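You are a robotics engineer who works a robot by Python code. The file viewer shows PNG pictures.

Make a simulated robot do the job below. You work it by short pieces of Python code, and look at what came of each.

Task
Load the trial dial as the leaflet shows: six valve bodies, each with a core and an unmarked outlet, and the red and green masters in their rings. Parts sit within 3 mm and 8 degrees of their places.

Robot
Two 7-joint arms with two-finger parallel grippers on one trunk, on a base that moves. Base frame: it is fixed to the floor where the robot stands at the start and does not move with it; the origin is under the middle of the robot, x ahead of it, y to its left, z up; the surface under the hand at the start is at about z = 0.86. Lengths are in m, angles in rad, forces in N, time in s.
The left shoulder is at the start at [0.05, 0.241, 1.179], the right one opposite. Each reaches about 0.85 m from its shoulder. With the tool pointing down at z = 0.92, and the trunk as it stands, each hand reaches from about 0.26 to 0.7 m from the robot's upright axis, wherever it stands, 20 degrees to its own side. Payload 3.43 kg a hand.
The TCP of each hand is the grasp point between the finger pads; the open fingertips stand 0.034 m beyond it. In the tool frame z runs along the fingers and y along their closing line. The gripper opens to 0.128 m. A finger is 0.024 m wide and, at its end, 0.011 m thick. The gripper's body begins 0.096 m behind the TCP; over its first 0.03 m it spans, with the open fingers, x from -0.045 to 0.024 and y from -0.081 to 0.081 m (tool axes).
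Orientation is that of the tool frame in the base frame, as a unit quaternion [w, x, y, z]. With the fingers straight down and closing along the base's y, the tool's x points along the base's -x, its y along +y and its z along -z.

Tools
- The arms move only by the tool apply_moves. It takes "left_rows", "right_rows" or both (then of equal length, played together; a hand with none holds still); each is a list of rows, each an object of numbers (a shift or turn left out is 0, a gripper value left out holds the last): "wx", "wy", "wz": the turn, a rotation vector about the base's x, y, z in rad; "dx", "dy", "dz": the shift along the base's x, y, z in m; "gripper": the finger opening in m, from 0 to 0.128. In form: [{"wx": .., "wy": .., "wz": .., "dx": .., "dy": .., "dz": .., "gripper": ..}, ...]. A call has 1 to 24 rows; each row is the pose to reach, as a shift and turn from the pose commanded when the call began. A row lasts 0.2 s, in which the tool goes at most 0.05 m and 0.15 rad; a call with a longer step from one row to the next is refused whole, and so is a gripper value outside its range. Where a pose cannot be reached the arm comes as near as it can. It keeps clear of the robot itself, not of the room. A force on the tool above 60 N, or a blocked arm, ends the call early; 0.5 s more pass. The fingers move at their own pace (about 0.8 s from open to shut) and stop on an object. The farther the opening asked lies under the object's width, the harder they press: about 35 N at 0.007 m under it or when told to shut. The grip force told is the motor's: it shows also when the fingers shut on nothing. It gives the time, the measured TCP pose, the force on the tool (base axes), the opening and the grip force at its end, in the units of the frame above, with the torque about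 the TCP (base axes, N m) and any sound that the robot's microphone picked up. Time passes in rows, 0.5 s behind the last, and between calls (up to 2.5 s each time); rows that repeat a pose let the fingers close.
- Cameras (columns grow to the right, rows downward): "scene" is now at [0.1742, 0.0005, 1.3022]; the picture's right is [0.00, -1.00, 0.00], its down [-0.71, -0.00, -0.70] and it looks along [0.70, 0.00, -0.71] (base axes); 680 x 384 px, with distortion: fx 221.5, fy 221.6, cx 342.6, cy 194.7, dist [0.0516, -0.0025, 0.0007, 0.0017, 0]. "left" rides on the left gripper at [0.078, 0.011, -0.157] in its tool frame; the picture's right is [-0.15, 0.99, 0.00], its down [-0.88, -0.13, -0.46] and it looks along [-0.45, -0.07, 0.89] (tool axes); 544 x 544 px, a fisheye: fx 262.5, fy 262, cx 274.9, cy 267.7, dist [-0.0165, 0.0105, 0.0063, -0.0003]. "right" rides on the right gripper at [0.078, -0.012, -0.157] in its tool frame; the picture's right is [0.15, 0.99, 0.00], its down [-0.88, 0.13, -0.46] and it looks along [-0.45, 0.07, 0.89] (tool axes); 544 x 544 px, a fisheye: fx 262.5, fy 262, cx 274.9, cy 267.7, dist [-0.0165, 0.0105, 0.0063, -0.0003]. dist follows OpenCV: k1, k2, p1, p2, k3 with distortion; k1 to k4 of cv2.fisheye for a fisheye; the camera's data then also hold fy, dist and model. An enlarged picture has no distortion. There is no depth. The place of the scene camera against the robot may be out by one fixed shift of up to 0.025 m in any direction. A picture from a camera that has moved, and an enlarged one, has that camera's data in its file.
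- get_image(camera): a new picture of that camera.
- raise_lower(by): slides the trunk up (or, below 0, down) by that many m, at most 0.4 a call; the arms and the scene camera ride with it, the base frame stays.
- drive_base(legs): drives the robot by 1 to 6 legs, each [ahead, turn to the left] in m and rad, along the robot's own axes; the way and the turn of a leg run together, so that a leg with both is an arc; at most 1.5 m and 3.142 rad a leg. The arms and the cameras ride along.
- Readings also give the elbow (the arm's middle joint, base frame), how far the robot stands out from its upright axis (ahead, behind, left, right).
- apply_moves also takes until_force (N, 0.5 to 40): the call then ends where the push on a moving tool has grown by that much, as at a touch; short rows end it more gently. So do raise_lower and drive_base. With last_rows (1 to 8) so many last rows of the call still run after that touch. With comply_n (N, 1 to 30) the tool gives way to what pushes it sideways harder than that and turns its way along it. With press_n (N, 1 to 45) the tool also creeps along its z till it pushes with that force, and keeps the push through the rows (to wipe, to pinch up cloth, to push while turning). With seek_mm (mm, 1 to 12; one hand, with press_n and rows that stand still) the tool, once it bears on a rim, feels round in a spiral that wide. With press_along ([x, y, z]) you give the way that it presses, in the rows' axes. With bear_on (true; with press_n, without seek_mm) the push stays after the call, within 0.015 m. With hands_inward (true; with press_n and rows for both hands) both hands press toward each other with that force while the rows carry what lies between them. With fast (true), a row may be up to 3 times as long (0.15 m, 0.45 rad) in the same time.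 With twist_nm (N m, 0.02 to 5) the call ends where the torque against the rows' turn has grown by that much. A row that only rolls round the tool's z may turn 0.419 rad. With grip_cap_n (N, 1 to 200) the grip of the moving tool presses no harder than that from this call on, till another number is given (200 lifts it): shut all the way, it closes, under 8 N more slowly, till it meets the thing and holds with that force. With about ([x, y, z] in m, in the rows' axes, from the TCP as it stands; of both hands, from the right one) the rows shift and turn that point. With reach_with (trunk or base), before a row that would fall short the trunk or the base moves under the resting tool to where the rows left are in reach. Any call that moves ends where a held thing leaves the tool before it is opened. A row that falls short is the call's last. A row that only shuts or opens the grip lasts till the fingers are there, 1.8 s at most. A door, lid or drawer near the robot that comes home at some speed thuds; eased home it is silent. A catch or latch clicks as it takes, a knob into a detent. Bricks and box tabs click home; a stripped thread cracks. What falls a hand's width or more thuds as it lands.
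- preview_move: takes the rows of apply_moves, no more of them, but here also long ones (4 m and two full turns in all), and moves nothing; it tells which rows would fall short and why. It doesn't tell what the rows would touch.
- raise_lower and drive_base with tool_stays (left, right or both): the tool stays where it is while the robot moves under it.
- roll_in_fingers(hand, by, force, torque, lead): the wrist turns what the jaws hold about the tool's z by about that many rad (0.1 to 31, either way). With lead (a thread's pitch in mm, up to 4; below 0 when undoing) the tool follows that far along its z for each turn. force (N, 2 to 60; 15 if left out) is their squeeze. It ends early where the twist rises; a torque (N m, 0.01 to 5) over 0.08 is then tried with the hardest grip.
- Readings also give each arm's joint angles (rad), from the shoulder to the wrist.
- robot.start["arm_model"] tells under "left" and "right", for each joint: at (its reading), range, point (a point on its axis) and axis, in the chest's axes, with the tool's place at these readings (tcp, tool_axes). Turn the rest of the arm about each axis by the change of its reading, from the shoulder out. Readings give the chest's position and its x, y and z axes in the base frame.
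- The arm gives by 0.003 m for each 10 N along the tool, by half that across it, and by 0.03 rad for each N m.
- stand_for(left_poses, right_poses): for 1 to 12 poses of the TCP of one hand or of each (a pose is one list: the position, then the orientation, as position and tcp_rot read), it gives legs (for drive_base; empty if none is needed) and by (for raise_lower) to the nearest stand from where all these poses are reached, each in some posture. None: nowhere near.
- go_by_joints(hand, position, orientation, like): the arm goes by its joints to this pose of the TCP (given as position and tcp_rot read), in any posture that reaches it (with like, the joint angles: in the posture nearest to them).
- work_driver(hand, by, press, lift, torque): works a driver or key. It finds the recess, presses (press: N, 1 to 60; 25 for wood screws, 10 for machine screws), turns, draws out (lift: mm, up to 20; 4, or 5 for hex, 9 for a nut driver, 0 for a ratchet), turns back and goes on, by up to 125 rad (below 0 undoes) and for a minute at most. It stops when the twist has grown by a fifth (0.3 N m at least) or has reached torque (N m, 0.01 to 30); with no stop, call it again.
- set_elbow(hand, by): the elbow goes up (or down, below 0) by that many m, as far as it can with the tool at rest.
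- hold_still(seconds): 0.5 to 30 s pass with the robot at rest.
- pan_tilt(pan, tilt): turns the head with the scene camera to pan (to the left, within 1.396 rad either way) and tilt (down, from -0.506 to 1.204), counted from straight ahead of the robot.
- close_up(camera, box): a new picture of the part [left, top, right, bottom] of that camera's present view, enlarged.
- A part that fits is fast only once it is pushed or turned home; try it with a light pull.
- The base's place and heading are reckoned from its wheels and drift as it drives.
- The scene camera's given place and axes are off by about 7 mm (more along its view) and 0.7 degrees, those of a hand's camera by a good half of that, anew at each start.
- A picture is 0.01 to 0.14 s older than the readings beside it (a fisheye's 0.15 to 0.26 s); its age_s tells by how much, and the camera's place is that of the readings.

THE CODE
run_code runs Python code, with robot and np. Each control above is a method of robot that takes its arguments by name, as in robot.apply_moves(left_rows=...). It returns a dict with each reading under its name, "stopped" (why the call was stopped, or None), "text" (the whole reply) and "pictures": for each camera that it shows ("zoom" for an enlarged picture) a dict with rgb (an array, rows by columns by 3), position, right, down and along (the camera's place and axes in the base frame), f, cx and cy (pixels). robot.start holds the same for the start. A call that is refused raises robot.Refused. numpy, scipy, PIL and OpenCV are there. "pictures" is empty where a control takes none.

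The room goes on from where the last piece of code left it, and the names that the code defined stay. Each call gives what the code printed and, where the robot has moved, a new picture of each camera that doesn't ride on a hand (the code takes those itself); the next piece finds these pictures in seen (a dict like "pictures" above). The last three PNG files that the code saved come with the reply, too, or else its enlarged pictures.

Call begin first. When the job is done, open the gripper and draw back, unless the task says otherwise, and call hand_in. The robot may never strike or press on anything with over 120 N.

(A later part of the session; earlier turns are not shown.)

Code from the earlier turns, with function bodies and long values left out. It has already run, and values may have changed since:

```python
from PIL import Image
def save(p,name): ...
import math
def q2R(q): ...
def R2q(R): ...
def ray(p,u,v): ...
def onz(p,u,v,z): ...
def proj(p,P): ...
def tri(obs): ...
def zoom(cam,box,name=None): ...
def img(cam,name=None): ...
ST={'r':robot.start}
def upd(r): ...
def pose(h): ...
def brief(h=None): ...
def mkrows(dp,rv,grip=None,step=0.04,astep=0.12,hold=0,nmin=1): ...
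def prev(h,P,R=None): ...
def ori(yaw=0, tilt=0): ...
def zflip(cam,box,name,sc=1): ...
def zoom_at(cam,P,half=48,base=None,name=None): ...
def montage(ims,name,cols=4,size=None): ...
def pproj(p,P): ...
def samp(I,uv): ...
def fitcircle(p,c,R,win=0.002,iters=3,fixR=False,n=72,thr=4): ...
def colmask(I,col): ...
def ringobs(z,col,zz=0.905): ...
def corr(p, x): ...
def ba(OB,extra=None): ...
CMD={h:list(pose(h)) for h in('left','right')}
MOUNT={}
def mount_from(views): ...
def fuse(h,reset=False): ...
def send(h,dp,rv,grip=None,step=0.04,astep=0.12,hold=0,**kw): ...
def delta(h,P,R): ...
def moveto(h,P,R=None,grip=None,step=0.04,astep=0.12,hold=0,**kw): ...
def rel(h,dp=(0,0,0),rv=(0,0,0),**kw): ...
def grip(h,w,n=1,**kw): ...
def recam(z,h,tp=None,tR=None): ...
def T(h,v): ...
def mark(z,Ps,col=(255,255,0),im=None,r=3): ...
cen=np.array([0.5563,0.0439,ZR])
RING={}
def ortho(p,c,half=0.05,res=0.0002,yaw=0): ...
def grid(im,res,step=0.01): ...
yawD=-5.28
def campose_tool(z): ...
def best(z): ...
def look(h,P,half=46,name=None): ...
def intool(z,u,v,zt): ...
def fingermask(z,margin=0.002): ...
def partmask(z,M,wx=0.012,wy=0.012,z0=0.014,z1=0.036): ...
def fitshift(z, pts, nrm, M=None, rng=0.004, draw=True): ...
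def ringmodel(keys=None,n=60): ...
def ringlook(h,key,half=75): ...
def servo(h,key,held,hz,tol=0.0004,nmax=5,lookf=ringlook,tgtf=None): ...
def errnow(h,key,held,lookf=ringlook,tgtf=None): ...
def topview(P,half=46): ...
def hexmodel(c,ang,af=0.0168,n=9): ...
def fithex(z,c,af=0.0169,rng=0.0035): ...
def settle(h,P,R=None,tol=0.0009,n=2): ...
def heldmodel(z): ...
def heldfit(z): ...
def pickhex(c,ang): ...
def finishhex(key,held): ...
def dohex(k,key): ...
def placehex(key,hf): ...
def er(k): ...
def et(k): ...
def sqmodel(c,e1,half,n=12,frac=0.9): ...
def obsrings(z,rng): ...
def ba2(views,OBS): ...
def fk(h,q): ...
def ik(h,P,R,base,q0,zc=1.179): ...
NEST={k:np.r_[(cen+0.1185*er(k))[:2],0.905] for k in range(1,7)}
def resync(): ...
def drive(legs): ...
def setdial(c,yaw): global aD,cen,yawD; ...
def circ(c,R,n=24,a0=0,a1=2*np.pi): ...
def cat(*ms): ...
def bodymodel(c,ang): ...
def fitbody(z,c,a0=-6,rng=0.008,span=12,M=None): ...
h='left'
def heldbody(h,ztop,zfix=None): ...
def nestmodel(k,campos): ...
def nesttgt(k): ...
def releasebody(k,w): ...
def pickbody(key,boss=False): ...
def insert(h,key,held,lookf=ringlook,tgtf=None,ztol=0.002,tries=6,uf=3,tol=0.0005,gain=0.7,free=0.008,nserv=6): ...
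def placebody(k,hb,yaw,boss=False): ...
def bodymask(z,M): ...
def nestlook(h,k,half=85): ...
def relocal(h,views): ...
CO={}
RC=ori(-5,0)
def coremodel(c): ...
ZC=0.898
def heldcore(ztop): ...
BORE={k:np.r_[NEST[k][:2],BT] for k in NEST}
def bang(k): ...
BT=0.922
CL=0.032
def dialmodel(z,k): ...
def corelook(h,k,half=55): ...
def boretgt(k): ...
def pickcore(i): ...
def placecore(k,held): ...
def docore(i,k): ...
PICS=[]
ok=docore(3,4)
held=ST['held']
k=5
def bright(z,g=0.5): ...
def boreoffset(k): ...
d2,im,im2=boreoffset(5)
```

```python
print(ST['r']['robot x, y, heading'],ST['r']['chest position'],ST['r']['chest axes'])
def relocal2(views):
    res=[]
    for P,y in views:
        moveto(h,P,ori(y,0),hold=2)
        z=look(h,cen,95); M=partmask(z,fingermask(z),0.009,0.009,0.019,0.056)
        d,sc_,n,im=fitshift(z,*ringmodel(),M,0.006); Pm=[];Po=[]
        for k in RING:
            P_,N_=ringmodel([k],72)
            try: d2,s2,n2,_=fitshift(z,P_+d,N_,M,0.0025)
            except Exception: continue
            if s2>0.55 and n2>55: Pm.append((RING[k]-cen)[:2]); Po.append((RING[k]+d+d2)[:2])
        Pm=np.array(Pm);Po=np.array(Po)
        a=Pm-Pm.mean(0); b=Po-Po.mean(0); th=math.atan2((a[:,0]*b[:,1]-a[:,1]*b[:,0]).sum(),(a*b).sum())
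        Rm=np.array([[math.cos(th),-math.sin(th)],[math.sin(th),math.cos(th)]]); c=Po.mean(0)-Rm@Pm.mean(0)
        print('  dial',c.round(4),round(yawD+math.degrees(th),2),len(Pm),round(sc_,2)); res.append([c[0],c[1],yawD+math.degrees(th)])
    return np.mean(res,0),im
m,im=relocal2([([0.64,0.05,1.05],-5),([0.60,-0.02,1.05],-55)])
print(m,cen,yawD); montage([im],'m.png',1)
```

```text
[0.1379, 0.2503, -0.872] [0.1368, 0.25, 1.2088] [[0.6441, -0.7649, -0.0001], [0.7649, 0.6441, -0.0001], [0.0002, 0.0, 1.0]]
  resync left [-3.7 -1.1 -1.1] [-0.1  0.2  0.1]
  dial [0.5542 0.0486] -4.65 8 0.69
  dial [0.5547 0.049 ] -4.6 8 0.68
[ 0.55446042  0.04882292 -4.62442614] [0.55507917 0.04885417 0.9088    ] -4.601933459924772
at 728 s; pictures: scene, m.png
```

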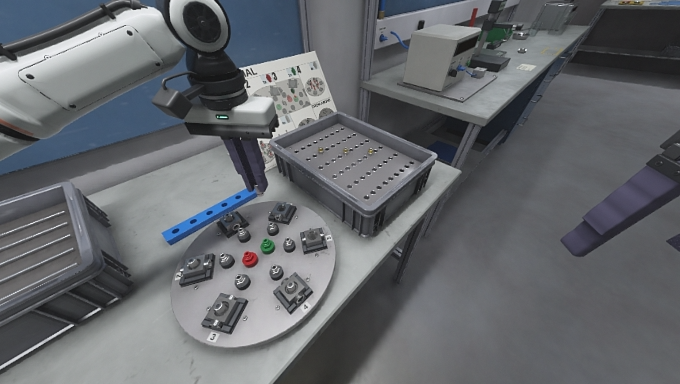

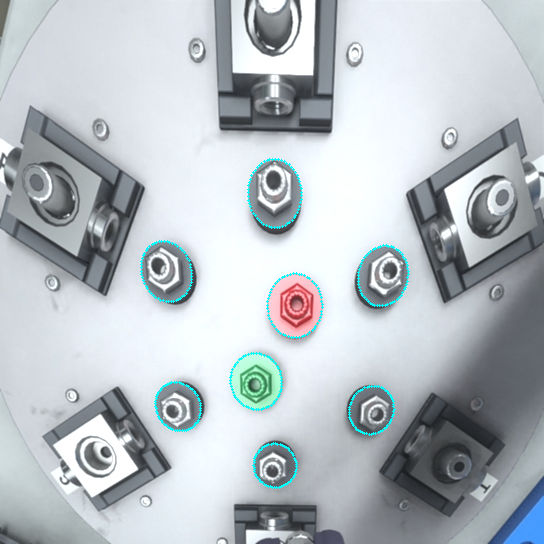

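```python
OFF={}
def measoff(k):
    z=look(h,np.r_[NEST[k][:2],0.91],46); M=partmask(z,fingermask(z,0.001),0.008,0.008,0.019,0.056)
    d,sc_,n,im=fitshift(z,*dialmodel(z,k),M,0.004)
    a=math.radians(bang(k)); c=np.r_[(NEST[k]+d)[:2],BT]
    d2,s2,n2,im2=fitshift(z,*cat(sqmodel(c,np.array([math.cos(a),math.sin(a),0]),0.017,20),circ(c,0.0118,50)),M,0.002)
    print('  nest',(d*1000).round(1),round(sc_,2),'body off',(d2*1000).round(1),round(s2,2)); return d2,np.maximum(im,im2)
d2,im0=measoff(5); OFF[5]=d2
def corelook(h,k,half=60):
    z=look(h,BORE[k],half); M=partmask(z,fingermask(z,0.001),0.008,0.008,0.019,0.055)
    a=math.radians(bang(k))
    m=cat(sqmodel(BORE[k],np.array([math.cos(a),math.sin(a),0]),0.017,20),circ(BORE[k],0.0118,50),dialmodel(z,k))
    d,sc_,n,im=fitshift(z,*m,M,0.0045); return z,d,sc_,n,im
k=5; BORE[k]=np.r_[(NEST[k]+OFF[k])[:2],BT]
R5=ori(yawD-30,0)
moveto(h,[BORE[k][0],BORE[k][1],1.02],R5)
moveto(h,BORE[k]-R5.apply(held)+[0,0,0.005],R5,step=0.01,hold=2)
for i in range(6):
    e,im=errnow(h,k,held,corelook,boretgt)
    if np.linalg.norm(e[:2])<0.0005: break
    rel(h,[e[0]*0.7,e[1]*0.7,0],hold=1)
r=rel(h,[0,0,e[2]-0.001],step=0.001,until_force=2.5)
e,im2=errnow(h,k,held,corelook,boretgt)
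z=look(h,T(h,[0.004,0,0.045]),45)
montage([im0,im,im2,bright(z,0.6)],'m.png',2)
```

```text
nest [-0.3 -0.1  0. ] 0.83 body off [-0.3  0.8  0. ] 0.91
  err [-0.29 -1.52 -4.7 ] d [ 1.1 -0.5  0. ] 0.62 137
  err [-0.29 -1.44 -4.05] d [ 2.1 -2.1  0. ] 0.59 141
  err [-0.48 -0.24 -4.78] d [ 0.4 -0.8  0. ] 0.62 139
  err [-0.38  0.22 -4.88] d [ 0.5 -0.3  0. ] 0.62 139
  err [-0.57  0.84  1.16] d [ 0.8 -0.6  0. ] 0.62 139
at 733 s; pictures: scene, m.png
```

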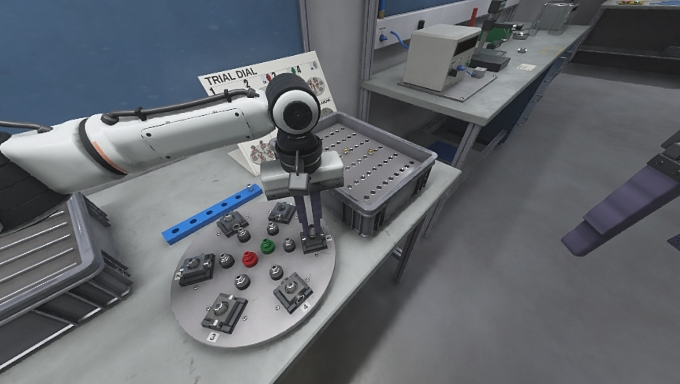

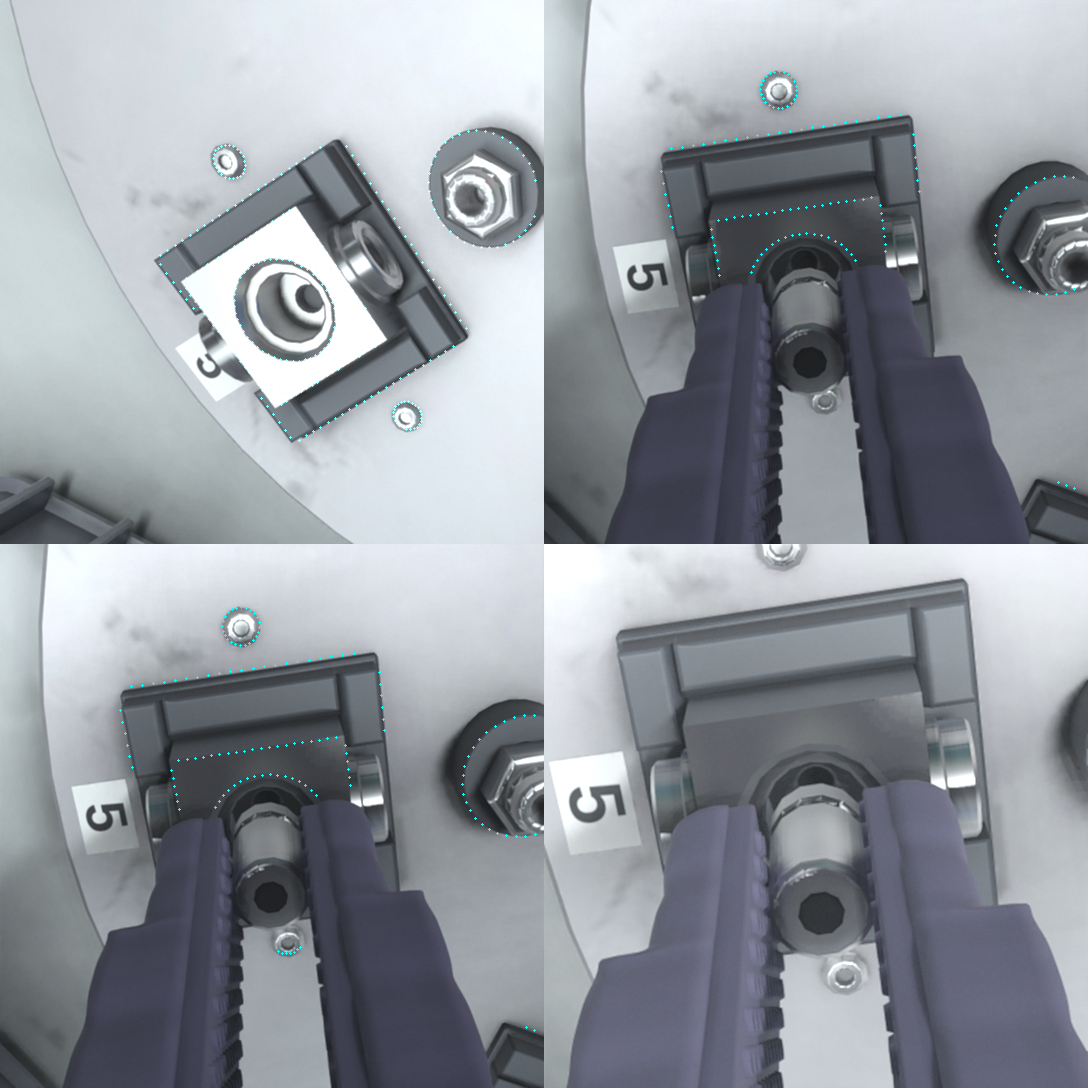

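```python
def seatcore(k,held):
    for t in range(4):
        for i in range(4):
            e,im=errnow(h,k,held,corelook,boretgt)
            if np.linalg.norm(e[:2])<0.0005: break
            rel(h,[e[0]*0.7,e[1]*0.7,0],hold=1)
        r=rel(h,[0,0,max(-0.024,e[2]-0.024)],step=0.001,until_force=2.5)
        e,im=errnow(h,k,held,corelook,boretgt); print('  F',r['left_contact_force'])
        if r['stopped'] and e[2]>0.0155: break
        rel(h,[0,0,0.002],hold=1)
    else:
        PICS.append(im); return False
    PICS.append(im); heldcore(held[2]-CL)
    grip(h,0.026); grip(h,0.026,2); heldcore(held[2]-CL)
    rel(h,[0,0,0.04],step=0.01); PICS.append(look(h,BORE[k],50)); return True
PICS=[]
ok=seatcore(5,held); print(ok)
if ok:
    moveto(h,[CMD[h][0][0],CMD[h][0][1],1.02])
    moveto(h,[0.68,-0.06,1.03],RC,hold=2); d2,im0=measoff(6); OFF[6]=d2; PICS.append(im0)
    print(prev(h,[CO[1][0],CO[1][1],1.0],RC)); print(prev(h,[CO[1][0],CO[1][1],0.91],RC))
montage(PICS,'m.png',3,440)
```

```text
err [-0.57  0.84  1.16] d [ 0.8 -0.6  0. ] 0.61 139
  err [0.53 0.68 1.03] d [0.4 0.  0. ] 0.61 135
  err [0.59 0.36 1.59] d [1.2 0.6 0. ] 0.63 135
  err [-0.34 -0.4   1.7 ] d [ 0.3 -0.1  0. ] 0.61 136
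STOP stopped in row 20 (left hand): the force on the tool changed by as much as was asked; the commanded pose now lies on the row's line, as far along as the tool got
  err [ 0.14  0.34 18.07] d [0.5 0.4 0. ] 0.64 132
  F [0.8, 0.5, 0.3]
  heldcore [ 0.1   0.14 21.65] 2.94 1.0 gap 0.0126
  heldcore [-0.44 -0.04 21.65] 2.93 1.0 gap 0.0257
True
  nest [0.7 0.3 0. ] 0.85 body off [-0.8  0.1  0. ] 0.86
every row is in reach
every row is in reach
at 745 s; pictures: scene, m.png
```

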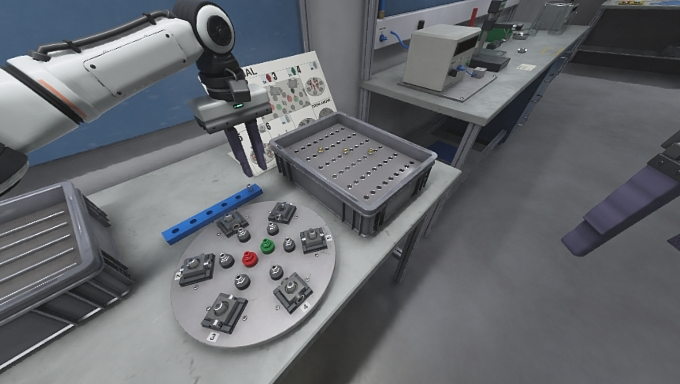

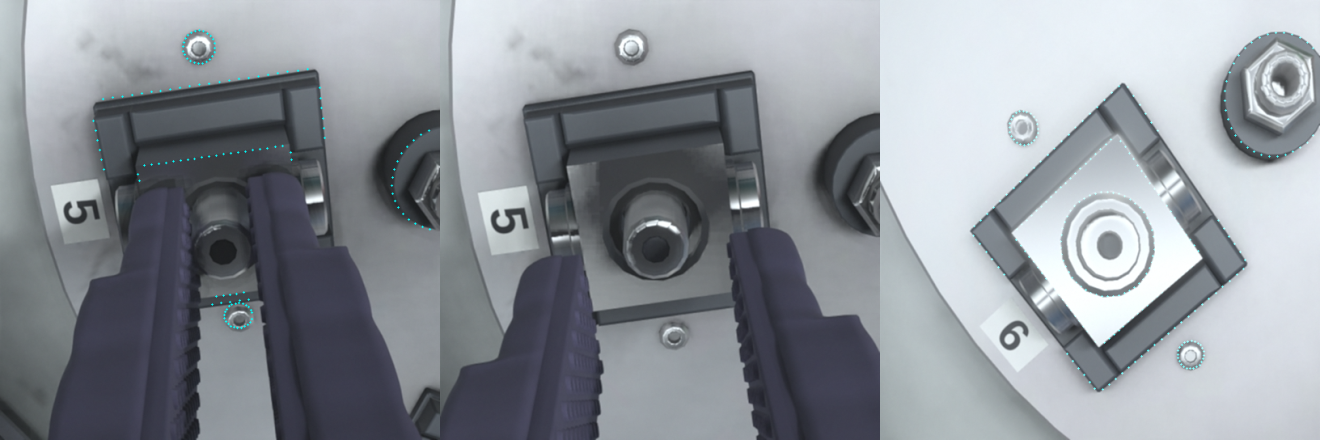

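```python
PICS=[]
held=pickcore(1)
if held is not None:
    k=6; BORE[k]=np.r_[(NEST[k]+OFF[k])[:2],BT]
    moveto(h,[BORE[k][0],BORE[k][1],1.01],RC)
    moveto(h,BORE[k]-RC.apply(held)+[0,0,0.005],RC,step=0.01,hold=2)
    for i in range(6):
        e,im=errnow(h,k,held,corelook,boretgt)
        if np.linalg.norm(e[:2])<0.0006: break
        rel(h,[e[0]*0.7,e[1]*0.7,0],hold=1)
    PICS.append(im)
    r=rel(h,[0,0,e[2]],step=0.001,until_force=2.5)
    print(seatcore(6,held))
    montage(PICS,'m.png',2,500)
```

```text
core [ 0.7668 -0.0679  0.898 ] 0.0029 1.0
STOP stopped in row 11 (left hand): the force on the tool changed by as much as was asked; the commanded pose now lies on the row's line, as far along as the tool got
  rack 0.8774
left [ 0.7664 -0.0665  0.9202] rv [-0.1  0.  -5.4] F [0.1, 0.6, 0.1] T [0.06, 0.0, -0.02] gap 0.0126 gf 20.9 j [ 1.43  0.29 -1.33  0.47  1.33 -1.54  0.95] stop None
  heldcore [ 0.05  0.14 22.4 ] 2.94 1.0 gap 0.0126
  err [ 0.23  0.42 -5.13] d [-0.6  0.2  0. ] 0.8 159
  err [ 0.85 -0.16 -0.75] d [ 0.2 -0.1  0. ] 0.78 152
  err [0.06 0.25 0.89] d [0.7 0.5 0. ] 0.81 156
STOP stopped in row 22 (left hand): the force on the tool changed by as much as was asked; the commanded pose now lies on the row's line, as far along as the tool got
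  err [-0.21  1.17 18.45] d [0.6 0.6 0. ] 0.77 127
  F [0.6, -0.3, -0.3]
  heldcore [ 0.04  0.14 22.4 ] 2.95 1.0 gap 0.0126
  heldcore [-0.04  0.29 22.4 ] 2.94 1.0 gap 0.0256
True
at 771 s; pictures: scene, m.png
```

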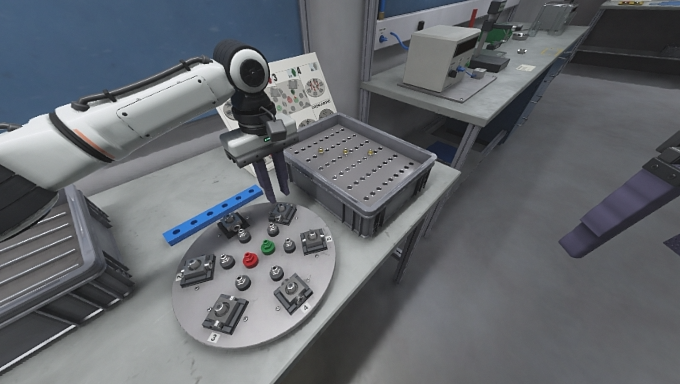

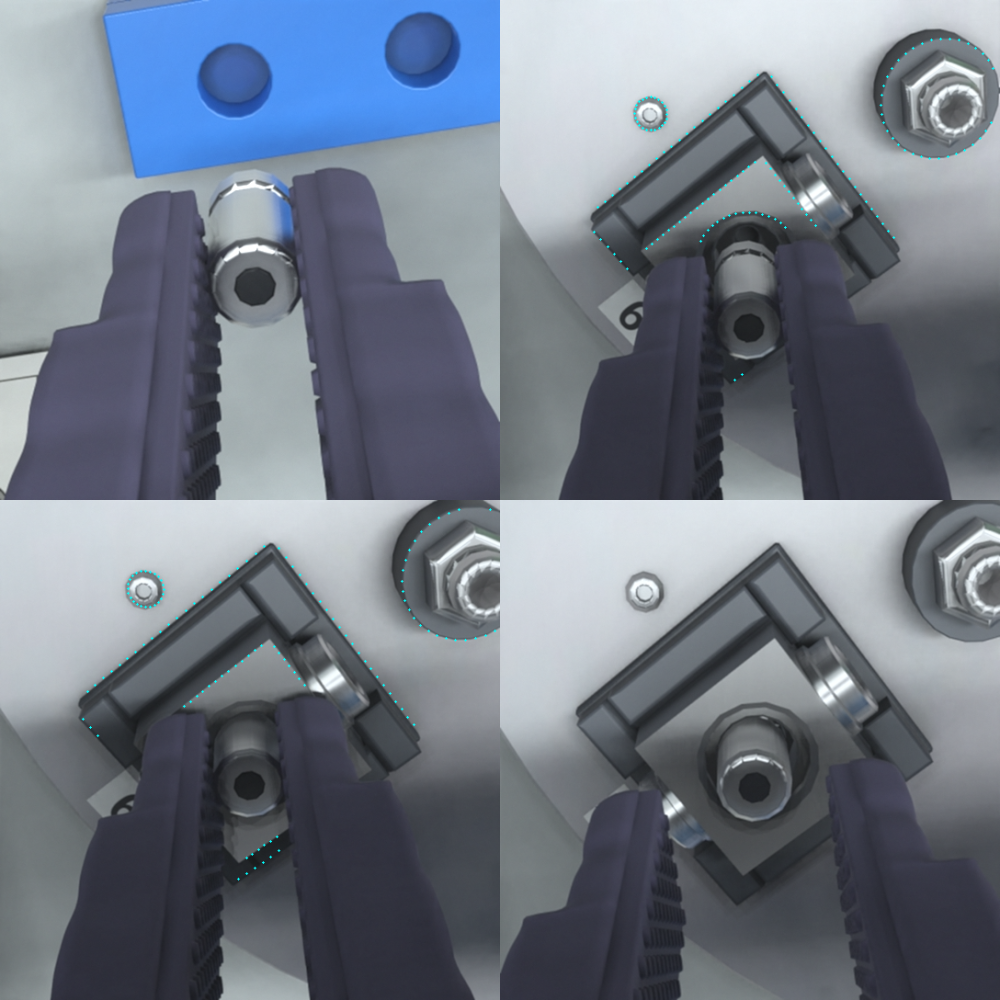

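```python
moveto(h,[CMD[h][0][0],CMD[h][0][1],1.04],grip=0.128)
ims=[]
for k in (6,1,2,3,4,5):
    R=ori(-20,0); t=R.apply(MOUNT[h][0]); P=[NEST[k][0]-t[0],NEST[k][1]-t[1],1.035]
    moveto(h,P,R,hold=3)
    z=look(h,np.r_[NEST[k][:2],0.91],50)
    d,sc_,n,im=fitshift(z,*dialmodel(z,k),None,0.004)
    c=np.r_[(NEST[k]+d)[:2],BT]; f=fitbody(z,c,bang(k),0.002,3)
    ct=np.r_[c[:2],0.936]; d3,s3,_,_=fitshift(z,*cat(circ(ct,0.003,30),circ(ct,0.007,30)),None,0.003)
    print(k,'body off mm',((f[2]-c)[:2]*1000).round(1),'turn',round(f[1]-bang(k),1),round(f[0],2),'| core top off',(d3[:2]*1000).round(1),round(s3,2))
    ims.append(mark(z,[ct+d3],im=f[3]))
montage(ims,'m.png',3,440)
R=ori(-20,0); t=R.apply(MOUNT[h][0]); moveto(h,[cen[0]-t[0],cen[1]-t[1],1.06],R,hold=3)
z=look(h,cen,80); d,sc_,n,im=fitshift(z,*ringmodel(),None,0.004)
for k in RING:
    res=[]
    for ang in np.arange(-15,6,1.0):
        d2,s2,_,_=fitshift(z,*hexmodel(RING[k]+d+[0,0,0.005],ang),None,0.002); res.append((s2,ang,d2))
    s2,ang,d2=max(res,key=lambda t:t[0]); print(k,'off',(d2[:2]*1000).round(1),'turn',round(ang-yawD,1),round(s2,2))
Image.fromarray(z['rgb']).resize((1000,1000),Image.BICUBIC).save('z1.png')
```

```text
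6 body off mm [-0.7  0.3] turn -0.5 0.86 | core top off [-1.  -0.6] 0.79
1 body off mm [0.  0.6] turn 0.0 0.89 | core top off [-0.8  1.5] 0.74
2 body off mm [-0.1 -0.4] turn -0.5 0.85 | core top off [-0.9 -0.9] 0.76
3 body off mm [-0.8  0.5] turn -1.0 0.8 | core top off [-1.2  1. ] 0.71
4 body off mm [-0.2  0.2] turn 0.5 0.77 | core top off [-1.2  0.6] 0.73
5 body off mm [-0.5  0.7] turn 0.0 0.81 | core top off [-1.4  0.9] 0.69
1 off [0.1 0. ] turn 4.6 0.69
2 off [1.6 0.7] turn 2.6 0.72
3 off [-1.3  1.1] turn -1.4 0.74
4 off [-0.9  0.2] turn -1.4 0.81
5 off [ 0.  -0.6] turn 0.6 0.7
6 off [-0.3 -0.7] turn 6.6 0.67
g off [ 0.8 -0.7] turn 2.6 0.79
r off [0.9 0.4] turn -0.4 0.8
at 782 s; pictures: scene, m.png, z1.png
```

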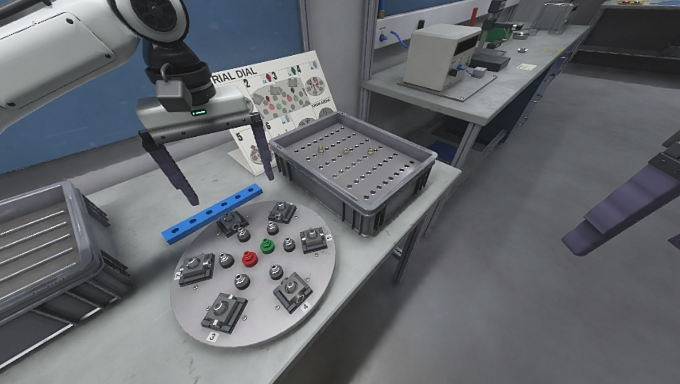

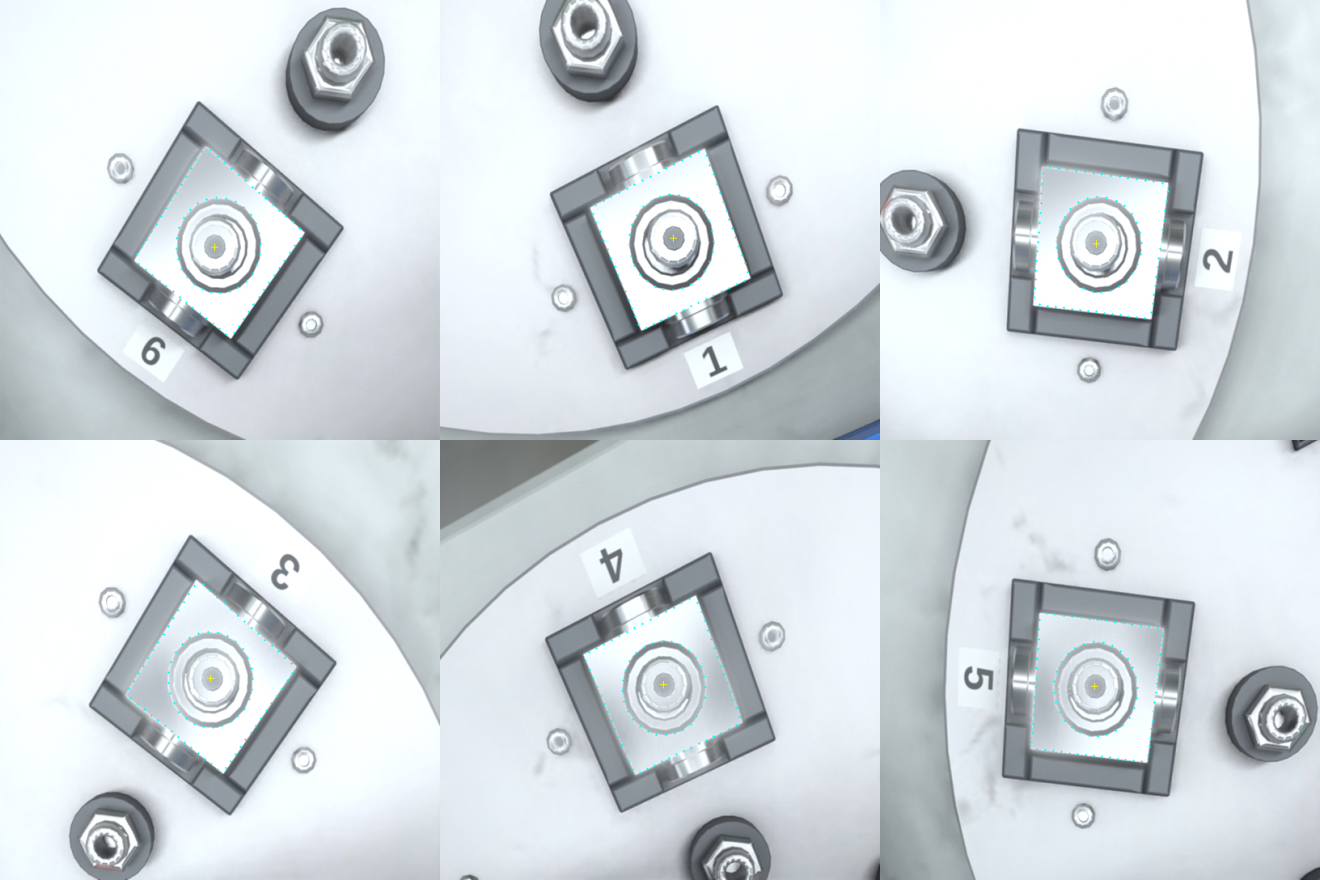

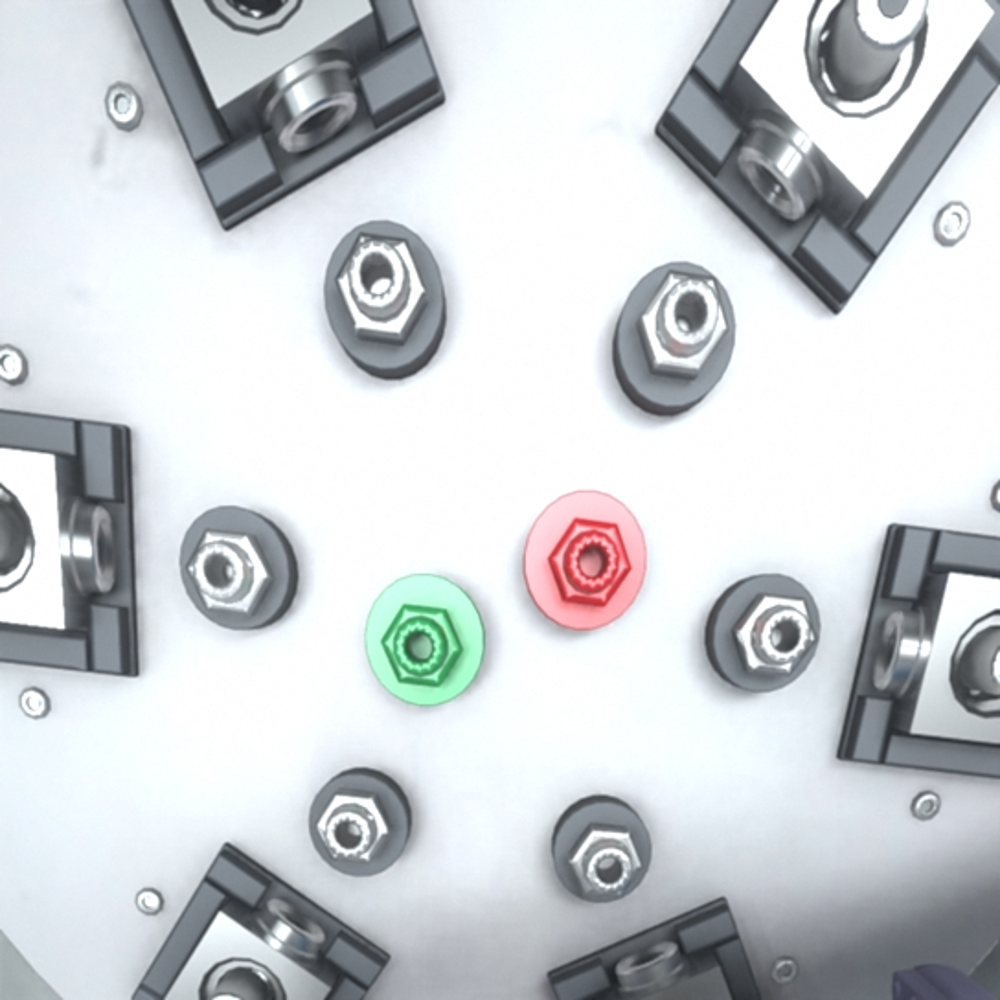

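```python
moveto(h,[0.62,0.10,1.13],ori(-30,0),grip=0.128)
moveto(h,[0.56,0.42,1.14],ori(-20,0),hold=1)
r=upd(robot.hold_still(seconds=2)); brief()
sc=img('scene'); u,v=proj(sc,cen)[0]; zoom('scene',[u-125,v-65,u+125,v+100],'z1.png')
```

```text
resync left [  23.9 -136.8   -3.9] [ 0.2  0.1 -4.4]
left [0.5841 0.283  1.1363] rv [  0.2   0.1 -24.4] F [-0.3, -0.2, 0.1] T [0.0, 0.01, 0.03] gap 0.128 gf 0.1 j [ 2.6   1.52 -1.96  2.26  2.05 -2.03  1.28] stop None
right [ 0.0901 -0.208   1.1175] rv [  0.   -0.1 -49.9] F [0.1, -0.2, -0.8] T [0.01, 0.02, 0.05] gap 0.1106 gf 0.1 j [ 1.98  1.34 -1.47  2.17 -1.2   1.92 -2.24] stop None
at 788 s; pictures: scene, z1.png
```

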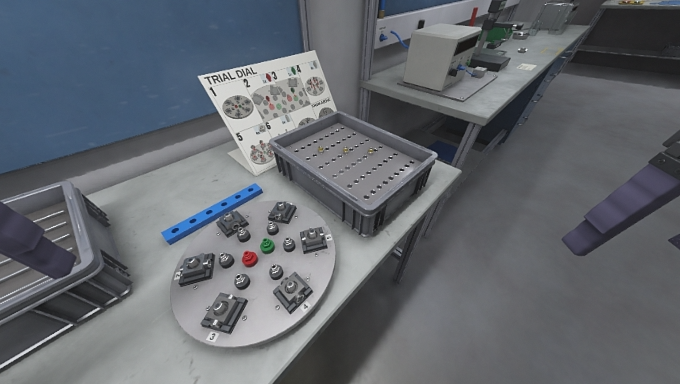

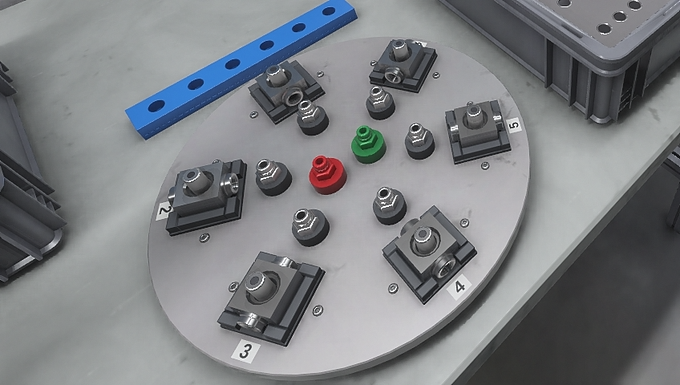

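Request:
hand_in()

```text
Handed in.
```

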